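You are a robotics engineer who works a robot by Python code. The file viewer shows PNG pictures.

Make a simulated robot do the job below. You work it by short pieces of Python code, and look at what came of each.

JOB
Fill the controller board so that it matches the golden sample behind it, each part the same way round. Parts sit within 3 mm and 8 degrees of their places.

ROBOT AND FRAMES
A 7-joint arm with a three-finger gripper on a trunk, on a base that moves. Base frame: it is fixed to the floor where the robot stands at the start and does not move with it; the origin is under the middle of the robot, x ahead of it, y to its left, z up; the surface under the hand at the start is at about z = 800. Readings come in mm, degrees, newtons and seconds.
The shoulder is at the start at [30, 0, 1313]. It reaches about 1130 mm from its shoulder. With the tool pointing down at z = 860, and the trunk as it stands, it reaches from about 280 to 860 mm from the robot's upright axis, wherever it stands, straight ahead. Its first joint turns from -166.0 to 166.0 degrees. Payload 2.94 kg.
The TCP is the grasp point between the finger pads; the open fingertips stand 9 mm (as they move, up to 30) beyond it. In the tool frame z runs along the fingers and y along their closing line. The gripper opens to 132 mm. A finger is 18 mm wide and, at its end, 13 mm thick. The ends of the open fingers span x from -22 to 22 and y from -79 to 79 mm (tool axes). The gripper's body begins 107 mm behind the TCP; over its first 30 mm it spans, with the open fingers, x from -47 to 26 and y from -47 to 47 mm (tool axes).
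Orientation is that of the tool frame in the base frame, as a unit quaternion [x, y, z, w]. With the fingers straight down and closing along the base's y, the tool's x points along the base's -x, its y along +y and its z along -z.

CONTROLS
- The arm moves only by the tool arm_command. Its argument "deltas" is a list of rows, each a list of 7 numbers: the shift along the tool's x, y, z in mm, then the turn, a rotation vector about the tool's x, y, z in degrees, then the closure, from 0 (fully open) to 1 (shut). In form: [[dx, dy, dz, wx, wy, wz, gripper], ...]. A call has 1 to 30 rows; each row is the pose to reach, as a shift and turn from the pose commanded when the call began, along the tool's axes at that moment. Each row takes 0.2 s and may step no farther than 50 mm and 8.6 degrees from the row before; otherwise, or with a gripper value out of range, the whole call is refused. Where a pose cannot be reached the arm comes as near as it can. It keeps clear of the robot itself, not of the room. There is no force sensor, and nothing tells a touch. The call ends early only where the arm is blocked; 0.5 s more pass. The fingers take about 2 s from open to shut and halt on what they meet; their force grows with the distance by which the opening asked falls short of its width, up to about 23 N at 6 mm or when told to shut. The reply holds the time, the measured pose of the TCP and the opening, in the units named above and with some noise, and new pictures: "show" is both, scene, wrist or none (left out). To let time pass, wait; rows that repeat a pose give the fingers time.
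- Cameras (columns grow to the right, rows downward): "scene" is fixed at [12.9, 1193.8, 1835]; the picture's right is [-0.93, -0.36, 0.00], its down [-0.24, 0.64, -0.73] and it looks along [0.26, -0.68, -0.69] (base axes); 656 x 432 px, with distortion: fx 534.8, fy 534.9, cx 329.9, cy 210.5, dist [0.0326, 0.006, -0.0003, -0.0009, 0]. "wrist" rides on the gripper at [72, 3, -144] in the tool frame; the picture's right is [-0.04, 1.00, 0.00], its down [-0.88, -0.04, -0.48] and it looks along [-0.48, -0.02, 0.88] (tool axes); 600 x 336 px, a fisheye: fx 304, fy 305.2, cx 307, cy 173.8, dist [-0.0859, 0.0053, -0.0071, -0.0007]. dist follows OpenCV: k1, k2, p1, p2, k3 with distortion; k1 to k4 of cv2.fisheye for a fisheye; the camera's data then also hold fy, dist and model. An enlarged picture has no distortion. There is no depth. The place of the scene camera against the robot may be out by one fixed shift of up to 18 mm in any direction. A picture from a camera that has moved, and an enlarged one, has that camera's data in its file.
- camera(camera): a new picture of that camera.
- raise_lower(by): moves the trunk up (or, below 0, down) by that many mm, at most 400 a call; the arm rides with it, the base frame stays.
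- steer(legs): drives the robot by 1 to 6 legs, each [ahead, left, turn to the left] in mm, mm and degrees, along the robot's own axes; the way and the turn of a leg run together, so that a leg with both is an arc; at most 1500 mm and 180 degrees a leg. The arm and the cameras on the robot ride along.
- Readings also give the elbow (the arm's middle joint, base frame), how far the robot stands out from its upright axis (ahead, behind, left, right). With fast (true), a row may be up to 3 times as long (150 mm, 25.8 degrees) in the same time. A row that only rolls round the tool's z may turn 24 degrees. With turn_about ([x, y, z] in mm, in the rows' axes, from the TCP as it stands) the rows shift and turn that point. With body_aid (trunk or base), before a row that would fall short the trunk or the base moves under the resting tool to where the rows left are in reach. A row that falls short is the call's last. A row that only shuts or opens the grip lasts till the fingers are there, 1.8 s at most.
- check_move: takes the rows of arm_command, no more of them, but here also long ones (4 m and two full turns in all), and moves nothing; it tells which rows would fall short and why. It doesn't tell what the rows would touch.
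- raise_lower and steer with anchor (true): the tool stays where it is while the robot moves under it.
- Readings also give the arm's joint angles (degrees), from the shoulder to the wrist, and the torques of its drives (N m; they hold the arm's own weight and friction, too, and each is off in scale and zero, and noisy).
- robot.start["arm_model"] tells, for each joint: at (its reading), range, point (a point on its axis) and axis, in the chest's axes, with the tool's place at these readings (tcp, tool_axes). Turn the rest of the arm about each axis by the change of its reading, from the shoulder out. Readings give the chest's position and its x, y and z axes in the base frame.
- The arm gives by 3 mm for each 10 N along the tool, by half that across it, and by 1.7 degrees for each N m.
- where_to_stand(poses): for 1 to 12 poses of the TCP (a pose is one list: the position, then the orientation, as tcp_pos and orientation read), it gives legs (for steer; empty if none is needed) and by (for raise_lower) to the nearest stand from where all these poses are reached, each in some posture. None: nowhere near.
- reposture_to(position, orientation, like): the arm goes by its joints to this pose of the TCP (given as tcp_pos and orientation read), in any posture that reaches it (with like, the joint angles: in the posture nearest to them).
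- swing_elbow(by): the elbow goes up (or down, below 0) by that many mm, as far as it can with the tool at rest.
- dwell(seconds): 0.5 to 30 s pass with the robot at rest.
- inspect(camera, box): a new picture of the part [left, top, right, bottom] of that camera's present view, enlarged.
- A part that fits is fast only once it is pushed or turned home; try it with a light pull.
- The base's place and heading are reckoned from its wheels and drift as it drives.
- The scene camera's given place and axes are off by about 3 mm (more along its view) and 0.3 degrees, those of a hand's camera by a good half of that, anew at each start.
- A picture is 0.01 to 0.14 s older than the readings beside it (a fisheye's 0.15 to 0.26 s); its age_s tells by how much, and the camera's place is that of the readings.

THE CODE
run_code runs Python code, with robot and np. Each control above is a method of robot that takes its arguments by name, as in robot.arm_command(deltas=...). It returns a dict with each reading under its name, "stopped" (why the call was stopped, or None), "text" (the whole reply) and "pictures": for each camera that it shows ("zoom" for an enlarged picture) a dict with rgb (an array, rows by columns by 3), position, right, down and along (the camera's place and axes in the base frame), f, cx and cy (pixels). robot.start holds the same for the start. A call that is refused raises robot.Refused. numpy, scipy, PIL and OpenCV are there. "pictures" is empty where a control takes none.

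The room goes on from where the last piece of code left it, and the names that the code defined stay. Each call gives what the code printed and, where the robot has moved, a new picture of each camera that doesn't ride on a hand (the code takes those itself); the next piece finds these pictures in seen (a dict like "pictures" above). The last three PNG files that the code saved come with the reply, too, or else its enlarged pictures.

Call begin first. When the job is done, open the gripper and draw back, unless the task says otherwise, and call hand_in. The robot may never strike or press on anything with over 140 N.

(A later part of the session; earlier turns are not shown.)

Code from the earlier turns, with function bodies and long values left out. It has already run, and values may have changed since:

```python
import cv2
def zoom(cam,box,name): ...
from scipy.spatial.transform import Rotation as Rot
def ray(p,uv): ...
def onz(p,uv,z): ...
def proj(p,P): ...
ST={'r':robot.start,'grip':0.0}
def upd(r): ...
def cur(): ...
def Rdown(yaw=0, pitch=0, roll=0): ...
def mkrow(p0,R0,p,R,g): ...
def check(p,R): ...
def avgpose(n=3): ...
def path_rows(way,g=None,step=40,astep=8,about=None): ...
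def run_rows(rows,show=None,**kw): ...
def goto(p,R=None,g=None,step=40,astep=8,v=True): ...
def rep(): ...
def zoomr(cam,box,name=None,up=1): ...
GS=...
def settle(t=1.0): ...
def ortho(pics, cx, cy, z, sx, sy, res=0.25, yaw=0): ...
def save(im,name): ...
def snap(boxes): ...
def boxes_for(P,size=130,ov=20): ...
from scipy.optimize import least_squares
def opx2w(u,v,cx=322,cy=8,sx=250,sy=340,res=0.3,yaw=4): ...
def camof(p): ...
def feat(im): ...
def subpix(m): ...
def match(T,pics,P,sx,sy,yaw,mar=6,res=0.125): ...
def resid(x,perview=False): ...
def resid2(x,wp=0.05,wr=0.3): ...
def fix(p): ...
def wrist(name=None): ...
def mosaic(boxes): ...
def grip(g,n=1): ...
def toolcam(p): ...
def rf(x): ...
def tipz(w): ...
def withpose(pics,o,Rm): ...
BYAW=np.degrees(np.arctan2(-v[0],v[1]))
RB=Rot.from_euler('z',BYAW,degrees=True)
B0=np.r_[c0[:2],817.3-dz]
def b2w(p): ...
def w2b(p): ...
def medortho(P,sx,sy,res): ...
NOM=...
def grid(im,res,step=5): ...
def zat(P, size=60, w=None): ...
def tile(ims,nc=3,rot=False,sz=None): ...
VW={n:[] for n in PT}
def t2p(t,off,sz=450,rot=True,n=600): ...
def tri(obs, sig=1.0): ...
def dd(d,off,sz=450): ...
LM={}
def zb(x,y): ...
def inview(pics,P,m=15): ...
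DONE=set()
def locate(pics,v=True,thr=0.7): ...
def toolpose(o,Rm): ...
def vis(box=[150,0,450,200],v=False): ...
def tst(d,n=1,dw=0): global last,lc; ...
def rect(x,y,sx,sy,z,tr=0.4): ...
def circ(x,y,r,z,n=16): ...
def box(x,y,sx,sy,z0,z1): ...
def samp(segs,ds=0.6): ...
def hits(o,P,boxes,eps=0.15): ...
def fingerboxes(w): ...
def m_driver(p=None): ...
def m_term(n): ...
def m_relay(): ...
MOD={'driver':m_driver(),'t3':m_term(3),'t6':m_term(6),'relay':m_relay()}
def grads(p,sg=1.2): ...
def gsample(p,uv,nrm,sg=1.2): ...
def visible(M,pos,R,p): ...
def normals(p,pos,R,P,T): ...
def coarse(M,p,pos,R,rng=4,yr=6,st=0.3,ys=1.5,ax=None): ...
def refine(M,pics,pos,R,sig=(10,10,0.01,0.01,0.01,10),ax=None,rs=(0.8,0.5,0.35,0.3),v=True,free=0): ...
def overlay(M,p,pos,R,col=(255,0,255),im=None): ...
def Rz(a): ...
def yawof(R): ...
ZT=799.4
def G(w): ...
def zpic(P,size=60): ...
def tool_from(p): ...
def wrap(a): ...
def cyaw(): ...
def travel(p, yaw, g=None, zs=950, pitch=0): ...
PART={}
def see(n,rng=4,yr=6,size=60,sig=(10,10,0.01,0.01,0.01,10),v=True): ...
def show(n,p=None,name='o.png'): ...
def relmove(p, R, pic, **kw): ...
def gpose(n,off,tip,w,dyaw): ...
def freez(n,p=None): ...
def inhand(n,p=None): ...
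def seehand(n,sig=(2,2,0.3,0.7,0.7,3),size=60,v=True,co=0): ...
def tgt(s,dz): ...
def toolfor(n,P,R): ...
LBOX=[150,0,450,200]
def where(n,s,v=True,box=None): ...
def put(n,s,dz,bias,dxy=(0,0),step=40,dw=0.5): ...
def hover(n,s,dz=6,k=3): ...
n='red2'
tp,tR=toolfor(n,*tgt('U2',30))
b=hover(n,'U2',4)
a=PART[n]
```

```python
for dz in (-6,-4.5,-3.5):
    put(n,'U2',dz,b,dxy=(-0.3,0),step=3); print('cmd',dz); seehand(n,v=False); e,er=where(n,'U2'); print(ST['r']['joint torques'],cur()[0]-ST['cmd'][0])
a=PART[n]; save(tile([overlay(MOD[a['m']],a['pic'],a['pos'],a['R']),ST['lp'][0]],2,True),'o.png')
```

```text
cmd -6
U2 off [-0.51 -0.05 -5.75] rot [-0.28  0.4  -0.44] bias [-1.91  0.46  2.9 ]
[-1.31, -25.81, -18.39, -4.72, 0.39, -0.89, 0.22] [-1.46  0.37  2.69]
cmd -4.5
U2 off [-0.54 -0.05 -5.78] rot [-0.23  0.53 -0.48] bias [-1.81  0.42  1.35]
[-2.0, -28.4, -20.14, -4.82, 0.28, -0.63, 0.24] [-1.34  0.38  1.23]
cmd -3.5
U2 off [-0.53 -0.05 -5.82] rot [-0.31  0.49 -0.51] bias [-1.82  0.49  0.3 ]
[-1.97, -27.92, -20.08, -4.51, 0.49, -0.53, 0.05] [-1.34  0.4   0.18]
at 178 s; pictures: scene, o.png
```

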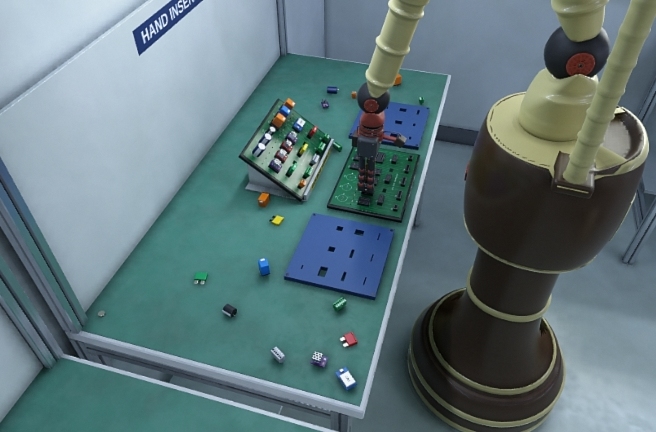

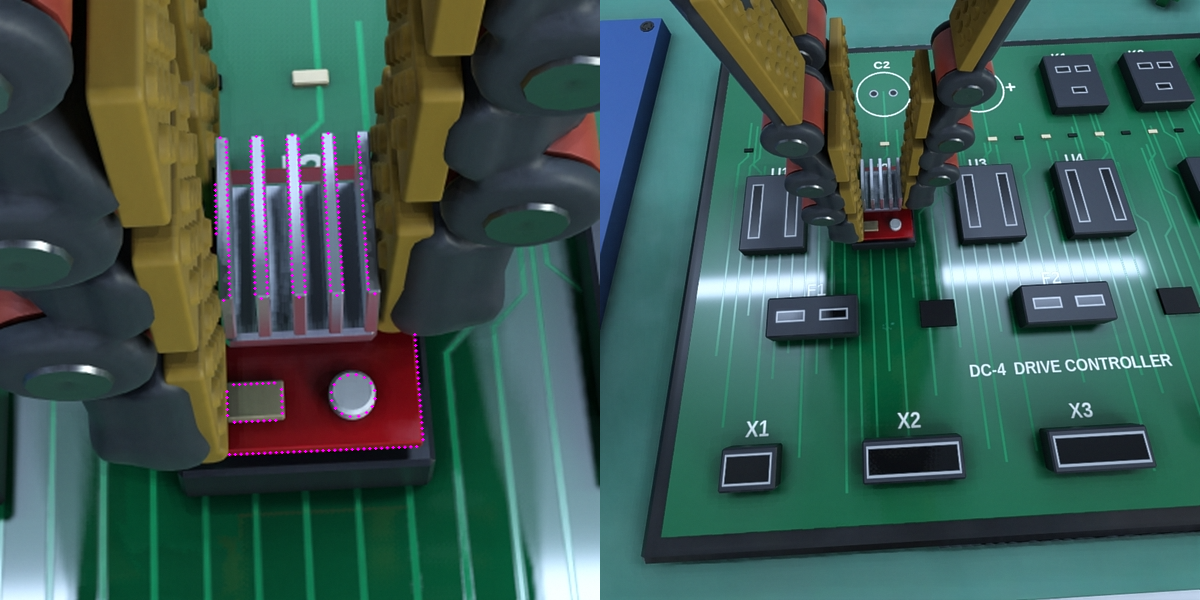

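```python
put(n,'U2',-6,b,dxy=(-0.3,0),step=3); grip(G(26)); goto(ST['cmd'][0]+[0,0,45],step=15,v=False); settle(0.5)
DONE.add('U2'); PLACED={'U2':'red2'}
def seated(s,m,size=60,v=True):
    P,R=tgt(s,-SEAT.get(m,6)); M=MOD[m]
    pics=mosaic([LBOX]); r=locate(pics,False); p=withpose([zat(P+[0,0,15],size)],*r)[0]; p['gw']=ST['r']['gripper_width']
    q,Rq,sc=coarse(M,p,P,R,1.5,3); q,Rq=refine(M,[p],q,Rq,(5,5,5,3,3,5),v=False)
    P0_,_=tgt(s,0); print(s,'seat',RB.inv().apply(q-P0_),(R.inv()*Rq).as_rotvec(degrees=True),'score %.2f'%sc)
    return overlay(M,p,q,Rq)
SEAT={'driver':5.8}
save(seated('U2','driver'),'o.png')
GV=[]
for (p,yaw,pit) in [([440,35,1030],4,6),([430,-60,1020],20,6),([420,130,1020],-12,6),([400,35,980],4,-8)]:
    travel(p,yaw,g=0,zs=980,pitch=pit); settle(0.7)
    GV.append(mosaic(boxes_for(np.array([[x,y,z] for (x,z) in ((495,830),(560,890),(640,960)) for y in (-115,30,185)]),130)))
    print(len(GV[-1]))
save(wrist()['rgb'],'w.png')
```

```text
U2 seat [ 0.29  0.02 -6.9 ] [-0.16 -0.79 -0.23] score 3.73
6
6
6
6
at 194 s; pictures: scene, o.png, w.png
```

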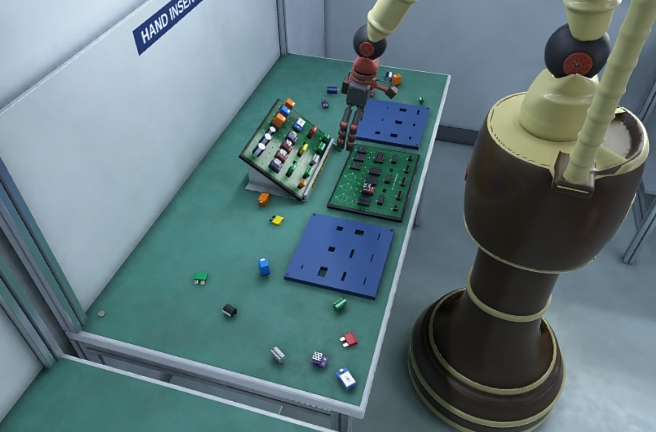

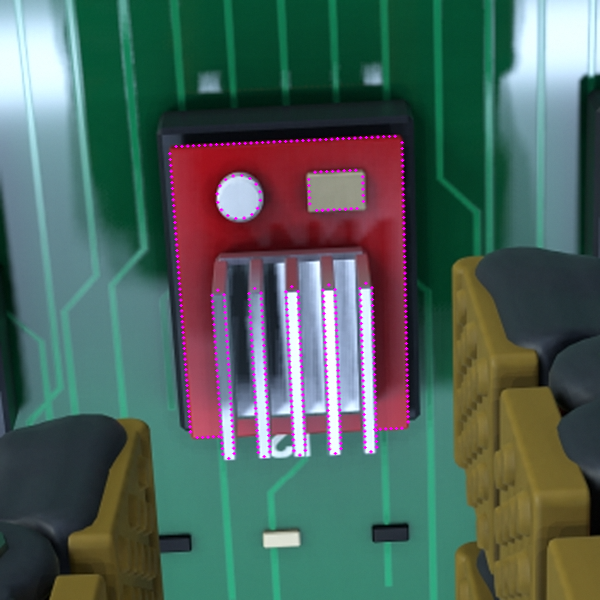

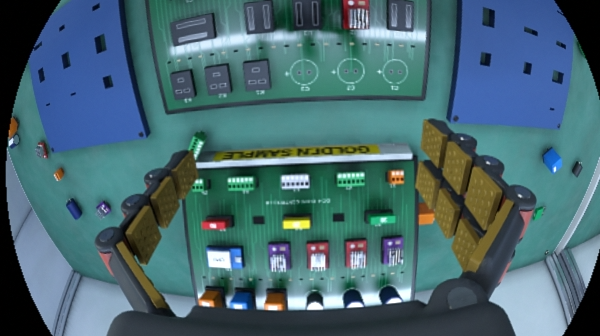

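```python
cor=[(0,(206,666),LM['lX1'][0]),(0,(862,657),LM['lX3'][0]),(1,(701,646),LM['lX5'][0]),(2,(303,314),b2w([108.9,94.2,0])),(2,(799,309),b2w([108.9,-1.8,0])),(0,(308,398),b2w([11.8,96,0])),(1,(597,389),b2w([11.8,-96,0]))]
def Tg(x,P): return Rot.from_rotvec(x[:3],degrees=True).apply(np.array(P)-B0)+x[3:]
sg_=least_squares(lambda x:np.concatenate([proj(fix(GS[i]),Tg(x,P))[0]-t2p(uv,np.zeros(2),900) for i,uv,P in cor]),[0,-35,4,550,30,870])
print(sg_.x,np.abs(sg_.fun).max()); XG=sg_.x
Rg=Rot.from_rotvec(XG[:3],degrees=True)
for c in ([-66,151,-14],[-66,-151,-14],[143,151,0],[143,-151,0],[106,-116,42],[108,112,34]): print(Tg(XG,b2w(c)))
D0=set(DONE); DONE.clear(); DONE.update(NOM)
GVB=[]
for pics in GV:
    o,Rm=camof(pics[0]); pp=withpose(pics,Rg.inv().apply(o-XG[3:])+B0,Rg.inv().as_matrix()@Rm)
    r=locate(pp); GVB.append(withpose(pics,*r))
DONE.clear(); DONE.update(D0)
def bestpic(pics,P):
    def m(p):
        uv=proj(p,P)[0]; h,w=p['rgb'].shape[:2]; return min(uv[0],uv[1],w-uv[0],h-uv[1])
    return max(pics,key=m)
def gfit(s,m,seat,h=15):
    P,R=tgt(s,-seat); M=MOD[m]; ps=[bestpic(g,P+[0,0,h]) for g in GVB]
    q,Rq=refine(M,ps,P,R,(5,5,5,1,1,5),rs=(1.5,1,0.6,0.4,0.3),v=False)
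    print(s,'golden',RB.inv().apply(q-tgt(s,0)[0]),(R.inv()*Rq).as_rotvec(degrees=True)); return q,Rq,ps
def crop(p,P,size=50,im=None):
    uv=proj(p,P)[0]; h=size/2*p['f']/((P-p['position'])@p['along']); im=p['rgb'] if im is None else im
    Mx=np.array([[2*h/400,0,uv[0]-h],[0,2*h/400,uv[1]-h]]); return cv2.warpAffine(im,Mx,(400,400),flags=cv2.WARP_INVERSE_MAP|cv2.INTER_CUBIC)
ims=[]
for s,m,se in (('U1','driver',6.4),('U2','driver',6.4),('U3','driver',6.4),('U4','driver',6.4),('X1','t3',8),('X2','t6',8),('X3','t6',8),('X4','t6',8),('X5','t3',8),('K1','relay',7),('K2','relay',7),('K3','relay',7)):
    q,Rq,ps=gfit(s,m,se)
    if s in ('U2','X2','K1'): ims+=[crop(p,q+[0,0,18],55,overlay(MOD[m],p,q,Rq)) for p in ps]
save(tile(ims,4,True),'o.png')
ims=[]
for s,h in (('U5',15),('F2',22),('C2',20),('C3',20)):
    P=b2w([*NOM[s][:2],h]); ims+=[crop(bestpic(g,P),P,60) for g in GVB]
save(tile(ims,4,True),'o2.png')
```

```text
[  2.58 -34.3    0.08 560.29  28.89 856.36] 1.108009467115437
[502.84 176.18 807.82]
[ 524.88 -125.01  807.23]
[666.96 187.94 937.44]
[ 689.01 -113.25  936.85]
[632.34 -82.33 950.68]
[621.85 145.52 945.65]
locate n 20 good 20 med 0.050 corr [ 0.04  0.82 -0.03  4.94 -2.02 -0.37]
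locate n 16 good 16 med 0.018 corr [ 0.11  0.55 -0.02  3.56 -0.85  0.1 ]
locate n 17 good 17 med 0.043 corr [ 0.08  0.5   0.04  3.11 -2.14  0.12]
locate n 11 good 11 med 0.030 corr [ 0.01  0.54  0.09  4.18 -1.32  1.55]
U1 golden [ 0.18 -0.07 -6.83] [-0.19 -0.13 -0.07]
U2 golden [ 0.1  -0.06 -6.63] [-0.2  -0.08 -0.04]
U3 golden [ 0.11 -0.02 -6.67] [-0.12 -0.14  0.01]
U4 golden [ 0.06  0.02 -6.65] [-0.19  0.02 -0.01]
X1 golden [ 0.22 -0.52 -8.56] [-1.49 -0.38  0.39]
X2 golden [ 0.21 -0.36 -8.14] [-0.89 -0.33  0.16]
X3 golden [ 0.1   0.2  -8.11] [ 0.44 -0.12  0.01]
X4 golden [ 0.35  0.38 -8.22] [ 0.74 -0.65 -0.12]
X5 golden [ 0.32  0.6  -8.11] [ 1.23 -0.57 -0.13]
K1 golden [ 0.12  0.69 -6.85] [0.83 0.21 0.28]
K2 golden [ 0.11  0.59 -6.8 ] [0.57 0.41 0.09]
K3 golden [ 0.07  0.48 -6.77] [0.35 0.42 0.24]
at 194 s; pictures: o.png, o2.png
```

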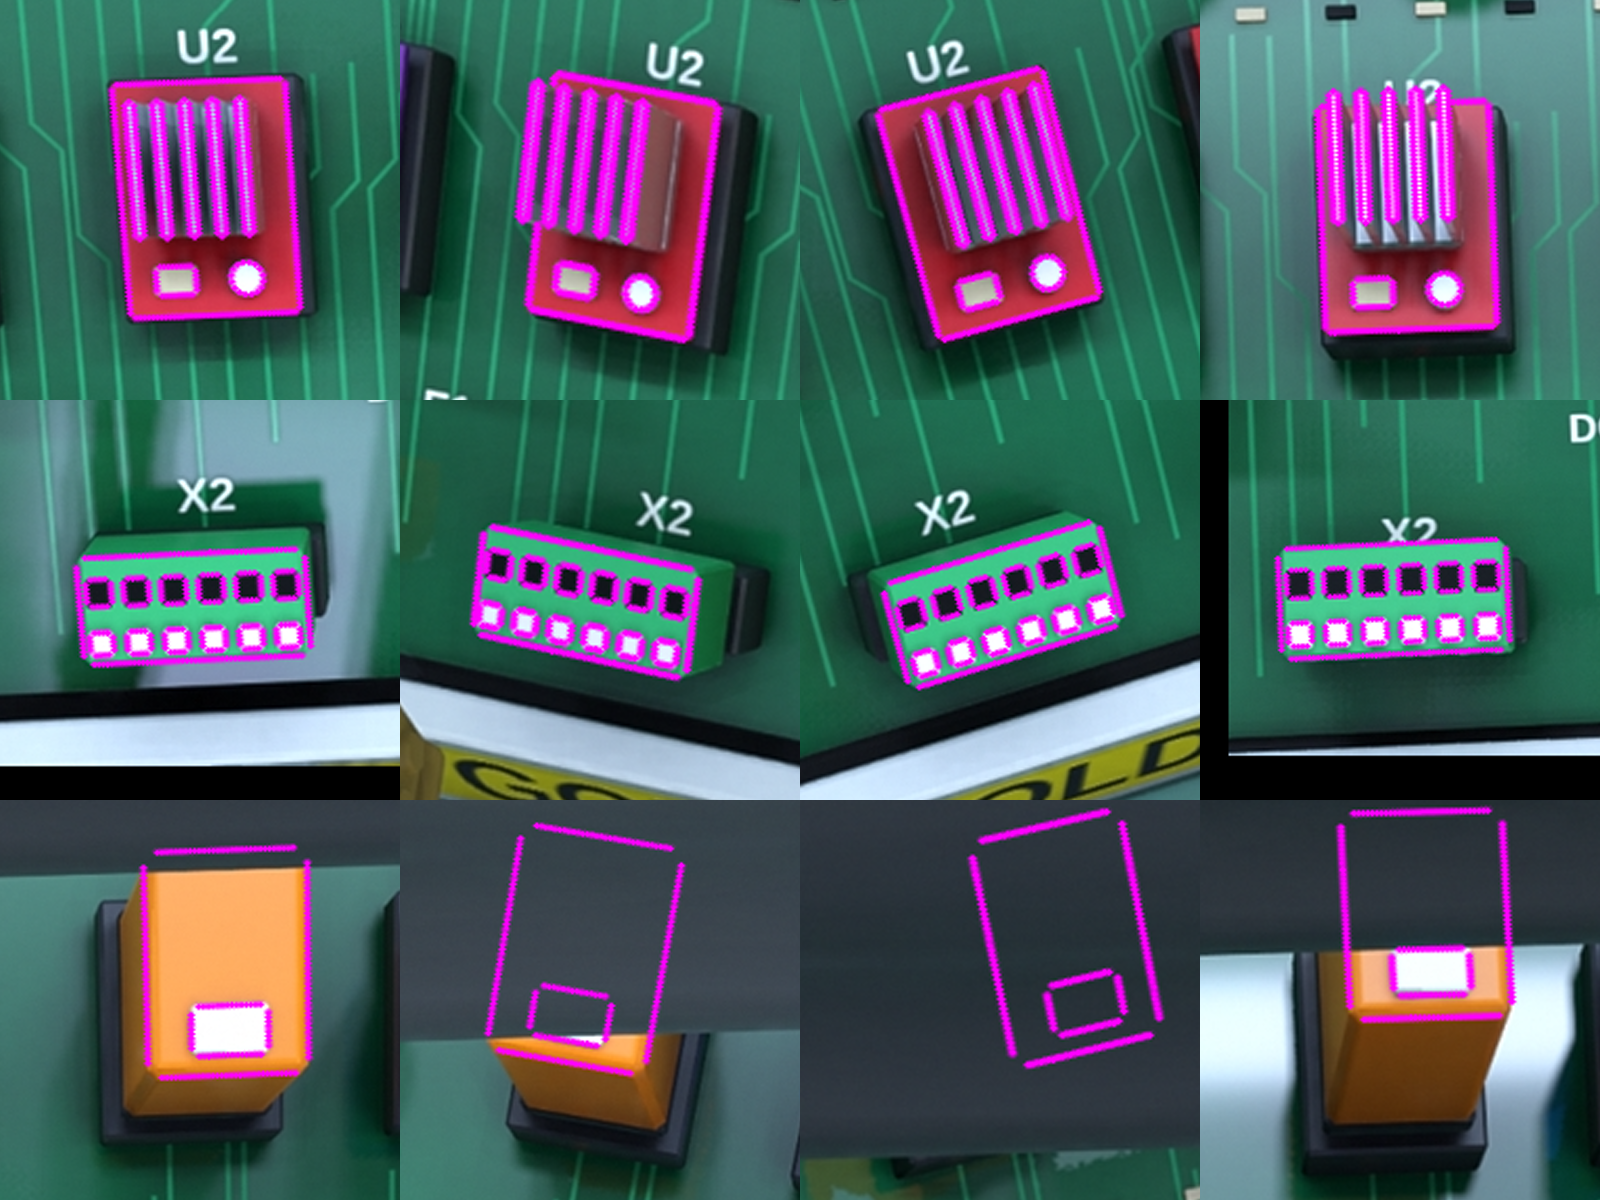

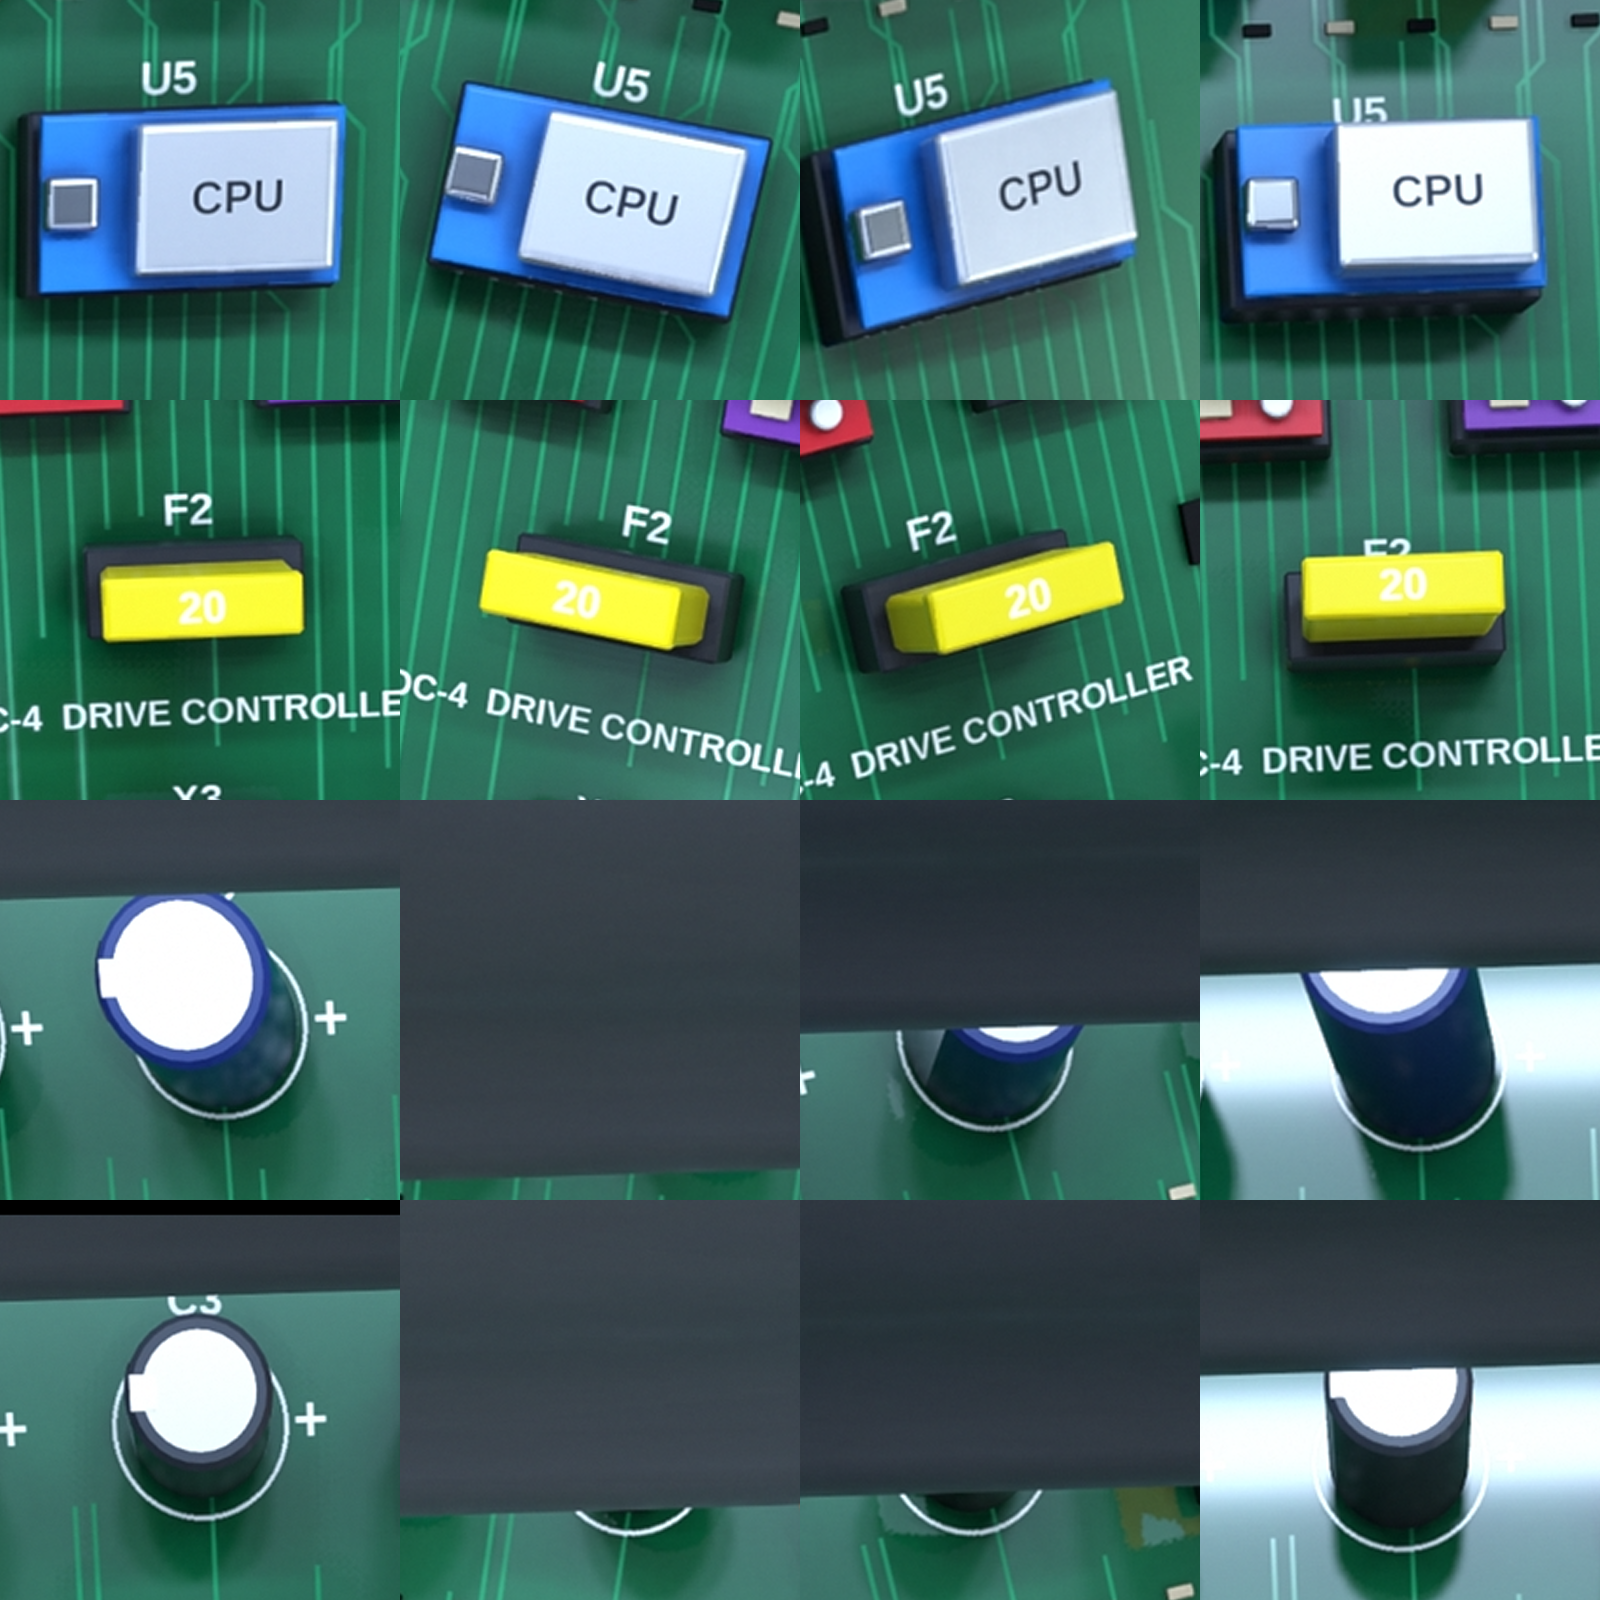

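```python
def uncrop(p,P,size,t):
    uv=proj(p,P)[0]; h=size/2*p['f']/((P-p['position'])@p['along']); t=399-(np.array(t)%400); return uv-h+t*2*h/400
def gtri(s,h,d):
    P=b2w([*NOM[s][:2],h]); obs=[]
    for i,g in enumerate(GVB):
        p=bestpic(g,P); obs.append((p,{k:uncrop(p,P,60,v[i]) for k,v in d.items() if v[i] is not None}))
    Q,T,e=tri(obs,0.01)
    for k in Q: print(s,k,w2b(Q[k])-NOM[s])
gtri('U5',15,dict(a=[(41,115),(467,82),(833,150),(1238,126)],b=[(346,105),(771,139),(1109,80),(1538,117)],c=[(41,293),(429,260),(866,328),(1245,296)],d=[(341,282),(727,316),None,(1548,286)],
la=[(138,123),(552,112),(936,135),(1337,122)],lc=[(136,275),(519,262),(962,285),(1339,267)],ld=[(335,267),(713,297),(1137,237),(1538,262)],lb=[(339,120),(747,150),(1116,90),None],s=[(73,204),(475,175),(883,228),(1272,203)]))
gtri('F2',22,dict(a=[(103,573),(489,549),(926,592),(1302,558)],d=[(303,633),(673,649),(1124,601),(1505,611)],c=[(103,641),(479,611),(938,654),(1303,616)],b=[(303,570),(686,585),(1113,542),(1503,551)]))
SEAT={'driver':6.65,'t3':8.2,'t6':8.2,'relay':6.8}
def first(n,m,yaw,h=15,rng=9,yr=12,k=0):
    p=VW[n][k]; M=MOD[m]; c=onz(p,(300,300),808); c=np.r_[c[:2],ZT]
    best=max((coarse(M,p,c+[dx,dy,0],Rz(yaw),5,yr,0.5,3) for dx in (-8,0,8) for dy in (-8,0,8)),key=lambda r:r[2])
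    q,Rq=refine(M,[p],best[0],best[1],v=False); PART[n]=dict(m=m,pos=q,R=Rq,h=h,pic=p); print(n,q,yawof(Rq),best[2]); return overlay(M,p,q,Rq)
def m_cpu():
    z=10.4
    return dict(segs=rect(0,0,28,46,z)+rect(0,-6,22,29,z+8,1)+rect(0,18,7.5,7.5,z+3.5),boxes=[box(0,0,28,46,6,z),box(0,-6,22,29,z,z+8)])
MOD['cpu']=m_cpu()
ims=[first('red1','driver',-20+195),first('purp2','driver',-20-40),first('purp','driver',30-27),first('grey','t6',30+30),first('g6a','t6',30-55),first('g6b','t6',-125),first('o3','t3',-20+122),first('g3','t3',-157),first('brel','relay',30+103),first('orel2','relay',-136),first('cpu','cpu',30+202)]
save(tile(ims,4,True,450),'o.png')
```

```text
U5 a [13.13 23.06  3.74]
U5 b [ 12.98 -23.09   3.58]
U5 c [-13.08  23.24   4.49]
U5 d [-13.12 -22.8    4.63]
U5 la [11.02  9.69  9.16]
U5 lb [ 10.54 -19.64   9.89]
U5 lc [-10.84   9.98   9.55]
U5 ld [-10.78 -19.81   9.33]
U5 s [ 0.14 19.01  6.64]
F2 a [ 4.81 14.48 20.04]
F2 b [  4.62 -14.89  19.98]
F2 c [-4.3  14.75 20.6 ]
F2 d [ -4.38 -14.65  20.4 ]
red1 [ 486.04 -440.95  799.4 ] 171.81369374875672 3.872191222608525
purp2 [ 613.66 -317.89  799.4 ] -59.032924525874606 3.7549659241229056
purp [264.06 628.48 799.4 ] 1.4490219362039773 3.7053835984666987
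grey [350.57 648.72 799.4 ] 62.8608823983318 3.828954752862332
g6a [271.19 478.36 799.4 ] -27.3664563262971 3.5438755212129713
g6b [486.13 -96.38 799.4 ] -120.40454576989353 3.6815534300177286
o3 [ 536.41 -405.74  799.4 ] 101.93633118648933 3.8407419260097027
g3 [ 301.27 -452.11  799.4 ] -157.1199832842698 3.5445732754421813
brel [482.53 444.94 799.4 ] 131.45738445349093 3.3065504796162064
orel2 [ 429.69 -559.76  799.4 ] -137.11740249089428 1.8387948645779835
cpu [195.52 646.99 799.4 ] -128.9693877084417 2.8165758774686815
at 194 s; pictures: o.png
```

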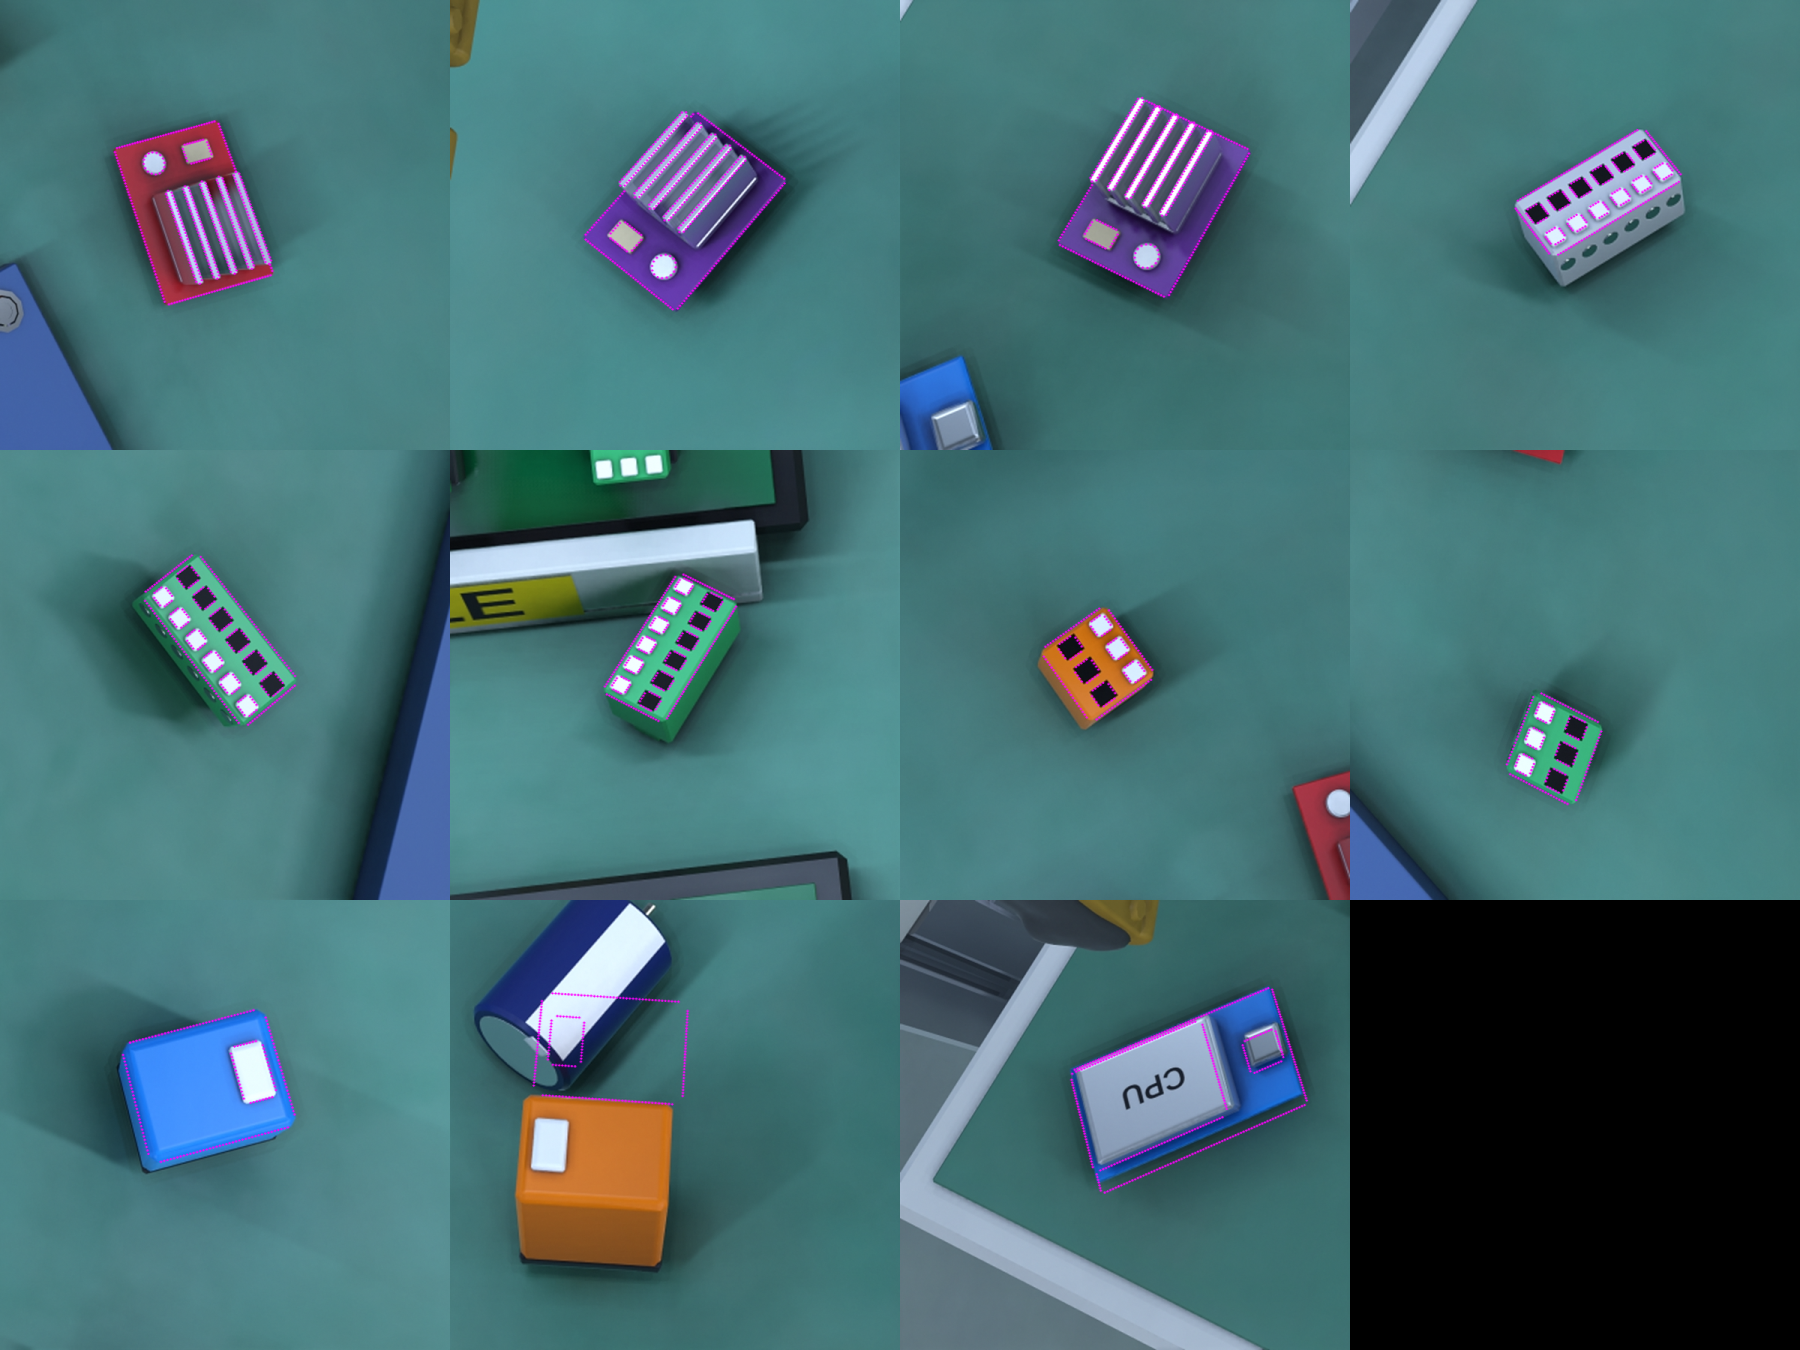

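```python
def m_cpu():
    z=10.4
    return dict(segs=rect(0,0,26,46,z)+rect(0,-5,21.7,29.7,z+5.6,1)+rect(0,19,7.3,7.3,z+2.7),boxes=[box(0,0,26,46,6,z),box(0,-5,21.7,29.7,z,z+5.6)])
MOD['cpu']=m_cpu(); SEAT['cpu']=6.65
PART['orel2'].update(pos=np.array([417.3,-543.8,ZT]),R=Rz(-136.5),h=30); PART['brel']['h']=30
TRV={'R':[],'L':[]}
TC_={'R':(350,-290),'L':(320,320)}
for k,ps in (('R',[((360,-290,1000),4,8),((360,-270,950),-80,0),((330,-290,940),4,-5)]),('L',[((330,320,1000),4,8),((330,300,950),85,0),((300,320,940),4,-5)])):
    for p,yaw,pit in ps:
        travel(p,yaw,g=0,zs=980,pitch=pit); settle(0.5); c=TC_[k]
        TRV[k].append(mosaic(boxes_for(np.array([[c[0]+a,c[1]+b,812] for a in (-130,0,130) for b in (-125,0,125)]),170)))
save(np.hstack([ortho(v,*TC_['R'],812,270,260,0.45,BYAW) for v in TRV['R']]),'o.png')
save(np.hstack([ortho(v,*TC_['L'],812,270,260,0.45,BYAW) for v in TRV['L']]),'o2.png')
```

```text
at 223 s; pictures: scene, o.png, o2.png
```

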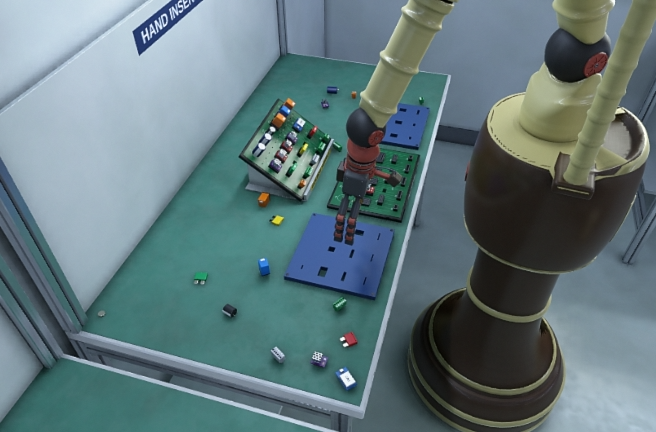

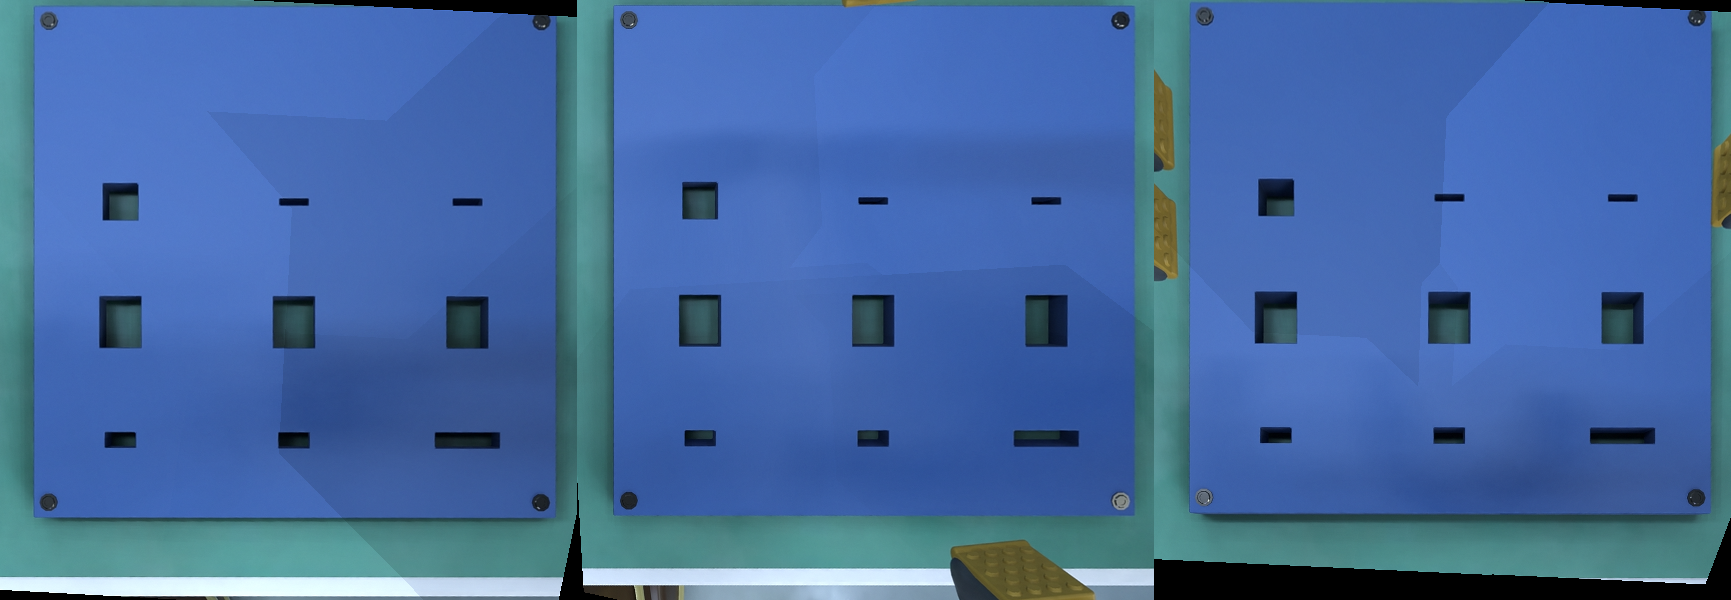

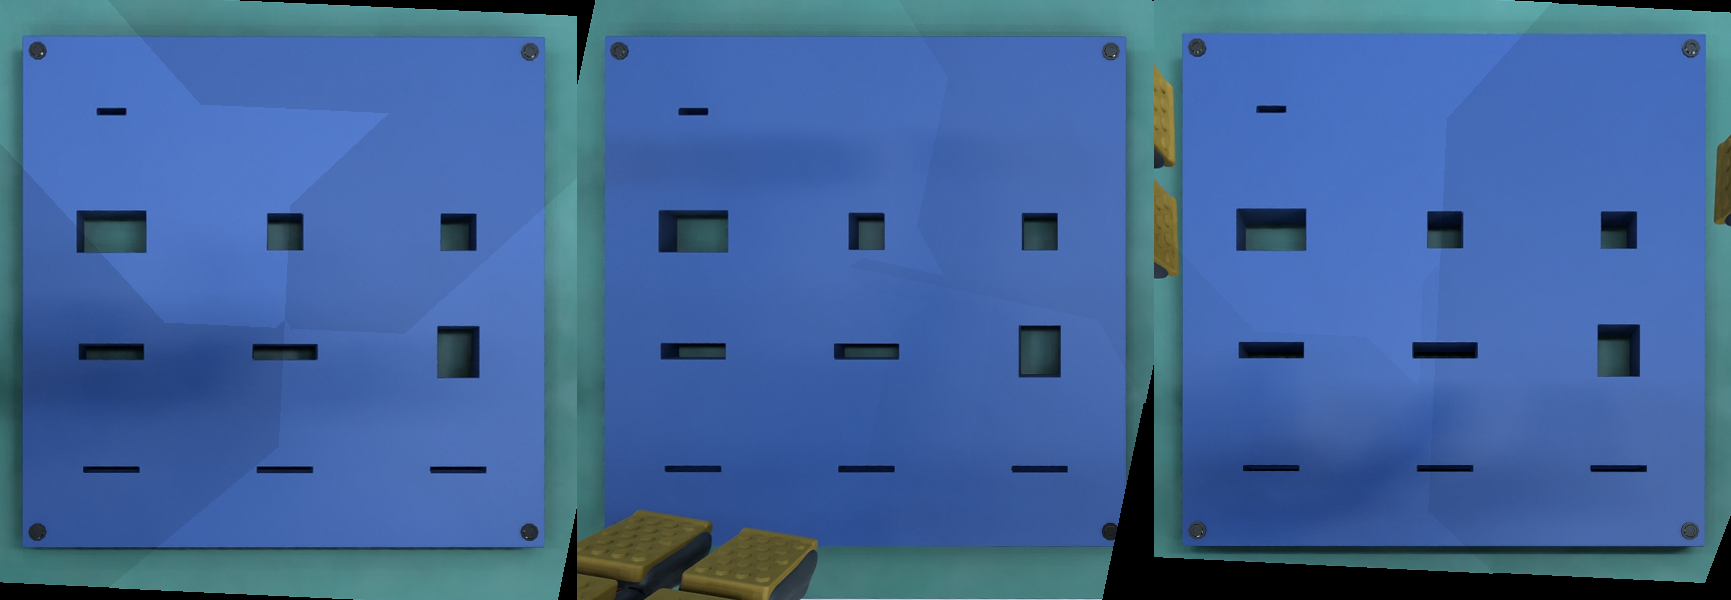

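```python
def pick(n,off,tip,w,dyaw,wopen,above=40,zs=950,fz=1.0,stop=False,mid=16):
    a=PART[n]; a['w']=w
    P,R=gpose(n,off,tip,w,dyaw)
    travel(P+[0,0,above],wrap(yawof(a['R'])+dyaw),g=G(wopen),zs=zs)
    p=see(n,4,4,v=False); fzs=[freez(n)[2]]
    P,R=gpose(n,off,tip,w,dyaw); relmove(P+[0,0,mid],R,p); p=see(n,2.5,3,v=False); fzs.append(freez(n)[2])
    P,R=gpose(n,off,tip,w,dyaw); relmove(P,R,p,step=10); p=see(n,2.5,3,v=False); d=freez(n); fzs.append(d[2])
    P,R=gpose(n,off,tip,w,dyaw); e=R.inv().apply(tool_from(p)[0]-P)
    if abs(e[0])>1.2 or abs(e[1])>1.2 or abs(e[2])>1.2:
        relmove(P,R,p); p=see(n,2.5,3,v=False); d=freez(n); fzs.append(d[2]); P,R=gpose(n,off,tip,w,dyaw); e=R.inv().apply(tool_from(p)[0]-P)
    print(n,a['pos'],'yaw %.1f'%yawof(a['R']),'grasp err',e,'freez',np.array(fzs))
    a['pos']=a['pos']+d*fz; print('pre',inhand(n)); a['pre']=overlay(MOD[a['m']],p,a['pos'],a['R'])
    if stop: save(tile([a['pre']],1,True),'o.png'); return
    close(n)
def close(n):
    a=PART[n]; grip(G(max(0,a['w']-7))); settle(0.5); print('width',ST['r']['gripper_width'])
    a['hp']=a['hp']*[1,0,1]+a['hR'].apply([0,0,0]) if a.get('center',True) else a['hp']
    seehand(n,sig=(2,2,0.05,0.3,0.3,3),co=1.5)
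    goto(ST['cmd'][0]+[0,0,35],step=10,v=False); settle(0.5); seehand(n,sig=(2,2,0.05,0.5,0.5,3)); print('width',ST['r']['gripper_width'])
def carry(n,s,zs=950):
    a=PART[n]; tp,tR=toolfor(n,*tgt(s,35)); v=tR.apply([0,1,0])
    travel(tp,np.degrees(np.arctan2(-v[0],v[1])),zs=zs); seehand(n,sig=(2,2,0.05,0.5,0.5,3)); where(n,s)
    a['b']=hover(n,s,4,2); seehand(n,sig=(2,2,0.05,0.5,0.5,3),v=False); where(n,s); pic3(n)
def pic3(n):
    a=PART[n]; save(tile([a['pre'],overlay(MOD[a['m']],a['pic'],a['pos'],a['R']),ST['lp'][0]],3,True),'o.png')
def enter(n,s,tries=((0,0),(0,0),(0.6,0),(-0.6,0),(0,0.6),(0,-0.6)),d1=-2.5):
    a=PART[n]
    for dxy in tries:
        put(n,s,d1,a['b'],dxy,step=2.5); seehand(n,sig=(2,2,0.3,0.5,0.5,3),v=False); e,er=where(n,s)
        if e[2]<d1+1.2: return True
        put(n,s,3,a['b'],step=3); seehand(n,sig=(2,2,0.3,0.5,0.5,3),v=False); where(n,s)
        a['b']=((a['b'][0]*2+ST['bias'][0])/3,ST['bias'][1])
    return False
def press(n,s,over=4.5,pull=2):
    a=PART[n]; se=SEAT[a['m']]; sg=(2,2,0.3,0.5,0.5,3)
    put(n,s,-se-over,a['b'],step=2.5); seehand(n,sig=sg,v=False); print('push',end=' '); e1,_=where(n,s); z1=ST['vt'][0][2]; ov=e1[2]+se+over
    put(n,s,e1[2]+pull,a['b'],step=2.5); seehand(n,sig=sg,v=False); print('pull',end=' '); e2,_=where(n,s); z2=ST['vt'][0][2]
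    print('overtravel %.1f, tool rose %.2f under a pull of %.1f mm'%(ov,z2-z1,pull))
    put(n,s,e1[2]-1,a['b'],step=3)
    return e1[2],z2-z1
def release(n,s,wopen,up=45):
    a=PART[n]; grip(G(wopen)); settle(0.5); goto(ST['cmd'][0]+[0,0,up],step=15,v=False); settle(0.5)
    DONE.add(s); PLACED[s]=n; a['pre']=seated(s,a['m']); pic3(n)
pick('red1',(4,0),12.5,16,0,28); carry('red1','U3')
```

```text
red1 [ 487.62 -442.06  799.4 ] yaw 172.1 grasp err [-0.86  0.18  2.05] freez [-0.61  0.07 -0.13 -1.77]
pre (array([ 4.05,  0.01, 41.16]), array([-0.3 , -0.3 ,  0.16]))
width 16.1
fit n 330/362 med 0.070 d [-0.1   0.03  0.   -0.09 -0.    0.04]
inhand (array([ 4.25, -0.27, 41.16]), array([-0.39, -0.3 ,  0.21]))
fit n 336/364 med 0.079 d [ 0.2   0.03  0.   -0.06  0.07  0.25]
inhand (array([ 4.45, -0.23, 41.16]), array([-0.45, -0.23,  0.46]))
width 16.1
fit n 358/364 med 0.076 d [ 0.11  0.06  0.   -0.15  0.13 -0.05]
inhand (array([ 4.56, -0.18, 41.17]), array([-0.59, -0.1 ,  0.41]))
U3 off [-0.26  2.08 36.49] rot [ 0.7  -0.1   0.08] bias [-0.43  1.61  1.51]
U3 off [-0.2  -0.06 10.72] rot [-0.21  0.2   0.05] bias [-0.5   1.7   2.21]
U3 off [-1.67  0.03  5.88] rot [-0.13 -0.25  0.05] bias [-2.35  1.69  2.61]
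U3 off [0.9  0.35 4.27] rot [ 0.31 -0.09  0.05] bias [-1.52  1.87  2.89]
U3 off [0.86 0.29 4.27] rot [0.22 0.04 0.13] bias [-1.52  1.87  2.89]
at 251 s; pictures: scene, o.png
```

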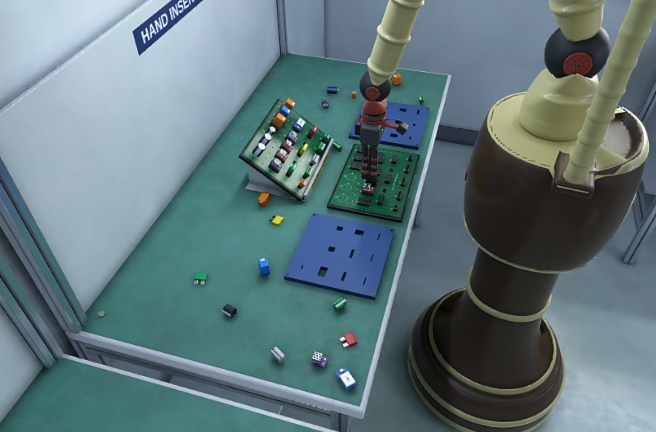

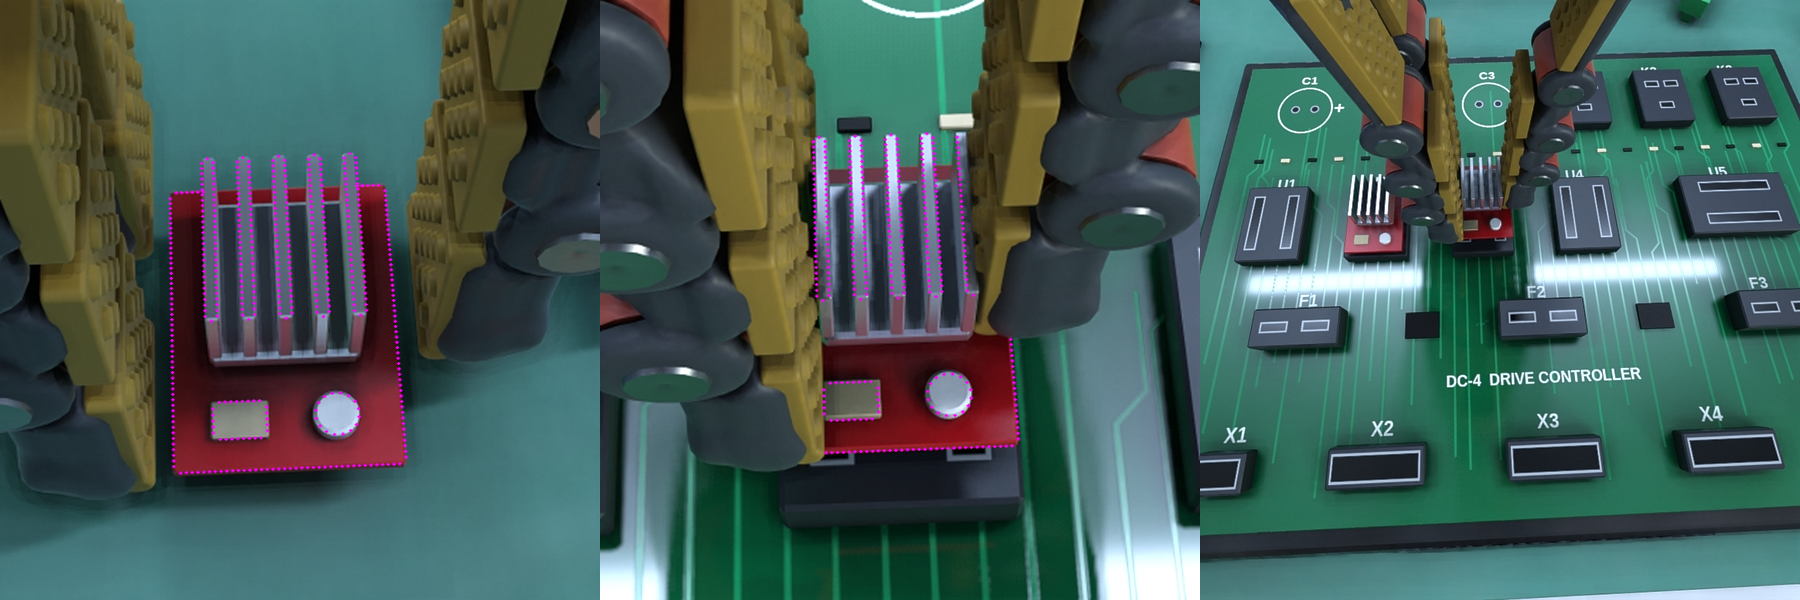

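```python
SG=(0.4,1,1.5,0.5,0.5,3)
def close(n):
    a=PART[n]; grip(G(max(0,a['w']-7))); settle(0.5); print('width',ST['r']['gripper_width'])
    seehand(n,sig=(1,2,0.3,0.3,0.3,3),co=1.5,v=False); print(inhand(n))
    goto(ST['cmd'][0]+[0,0,35],step=10,v=False); settle(0.5); seehand(n,sig=SG); print('width',ST['r']['gripper_width'])
def carry(n,s,zs=950):
    a=PART[n]; tp,tR=toolfor(n,*tgt(s,35)); v=tR.apply([0,1,0])
    travel(tp,np.degrees(np.arctan2(-v[0],v[1])),zs=zs); seehand(n,sig=SG); where(n,s,v=False)
    a['b']=hover(n,s,4,3); seehand(n,sig=SG); where(n,s); pic3(n)
n='red1'; seehand(n,sig=SG); seehand(n,sig=SG); where(n,'U3')
if enter(n,'U3'):
    z,rose=press(n,'U3')
    if rose<0.8: release(n,'U3',26)
pic3(n)
```

```text
fit n 356/364 med 0.071 d [-0.03 -0.03  0.2   0.06  0.13  0.01]
inhand (array([ 4.57, -0.26, 41.37]), array([-0.45,  0.15,  0.34]))
fit n 355/363 med 0.073 d [-0.02 -0.02  0.15  0.04  0.1   0.01]
inhand (array([ 4.55, -0.28, 41.52]), array([-0.4 ,  0.25,  0.35]))
U3 off [0.9  0.24 3.92] rot [0.12 0.27 0.11] bias [-1.52  1.87  2.89]
U3 off [ 0.09 -0.53 -0.95] rot [-0.15  0.45 -0.36] bias [-1.54  1.36  4.29]
U3 off [ 0.53 -1.25  1.96] rot [-0.41  0.44 -0.39] bias [-1.06  0.87  1.7 ]
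U3 off [-0.23 -0.11 -2.96] rot [ 0.31 -0.06  0.1 ] bias [-1.93  1.12  1.97]
push U3 off [-0.37  0.09 -6.06] rot [0.08 0.23 0.14] bias [-1.91  1.34  7.47]
pull U3 off [-0.39  0.07 -6.03] rot [-0.02  0.22  0.12] bias [-1.93  1.47  0.41]
overtravel 5.1, tool rose 0.02 under a pull of 2.0 mm
U3 seat [ 0.48  0.02 -7.44] [-0.21 -1.19  0.29] score 3.70
at 262 s; pictures: scene, o.png
```

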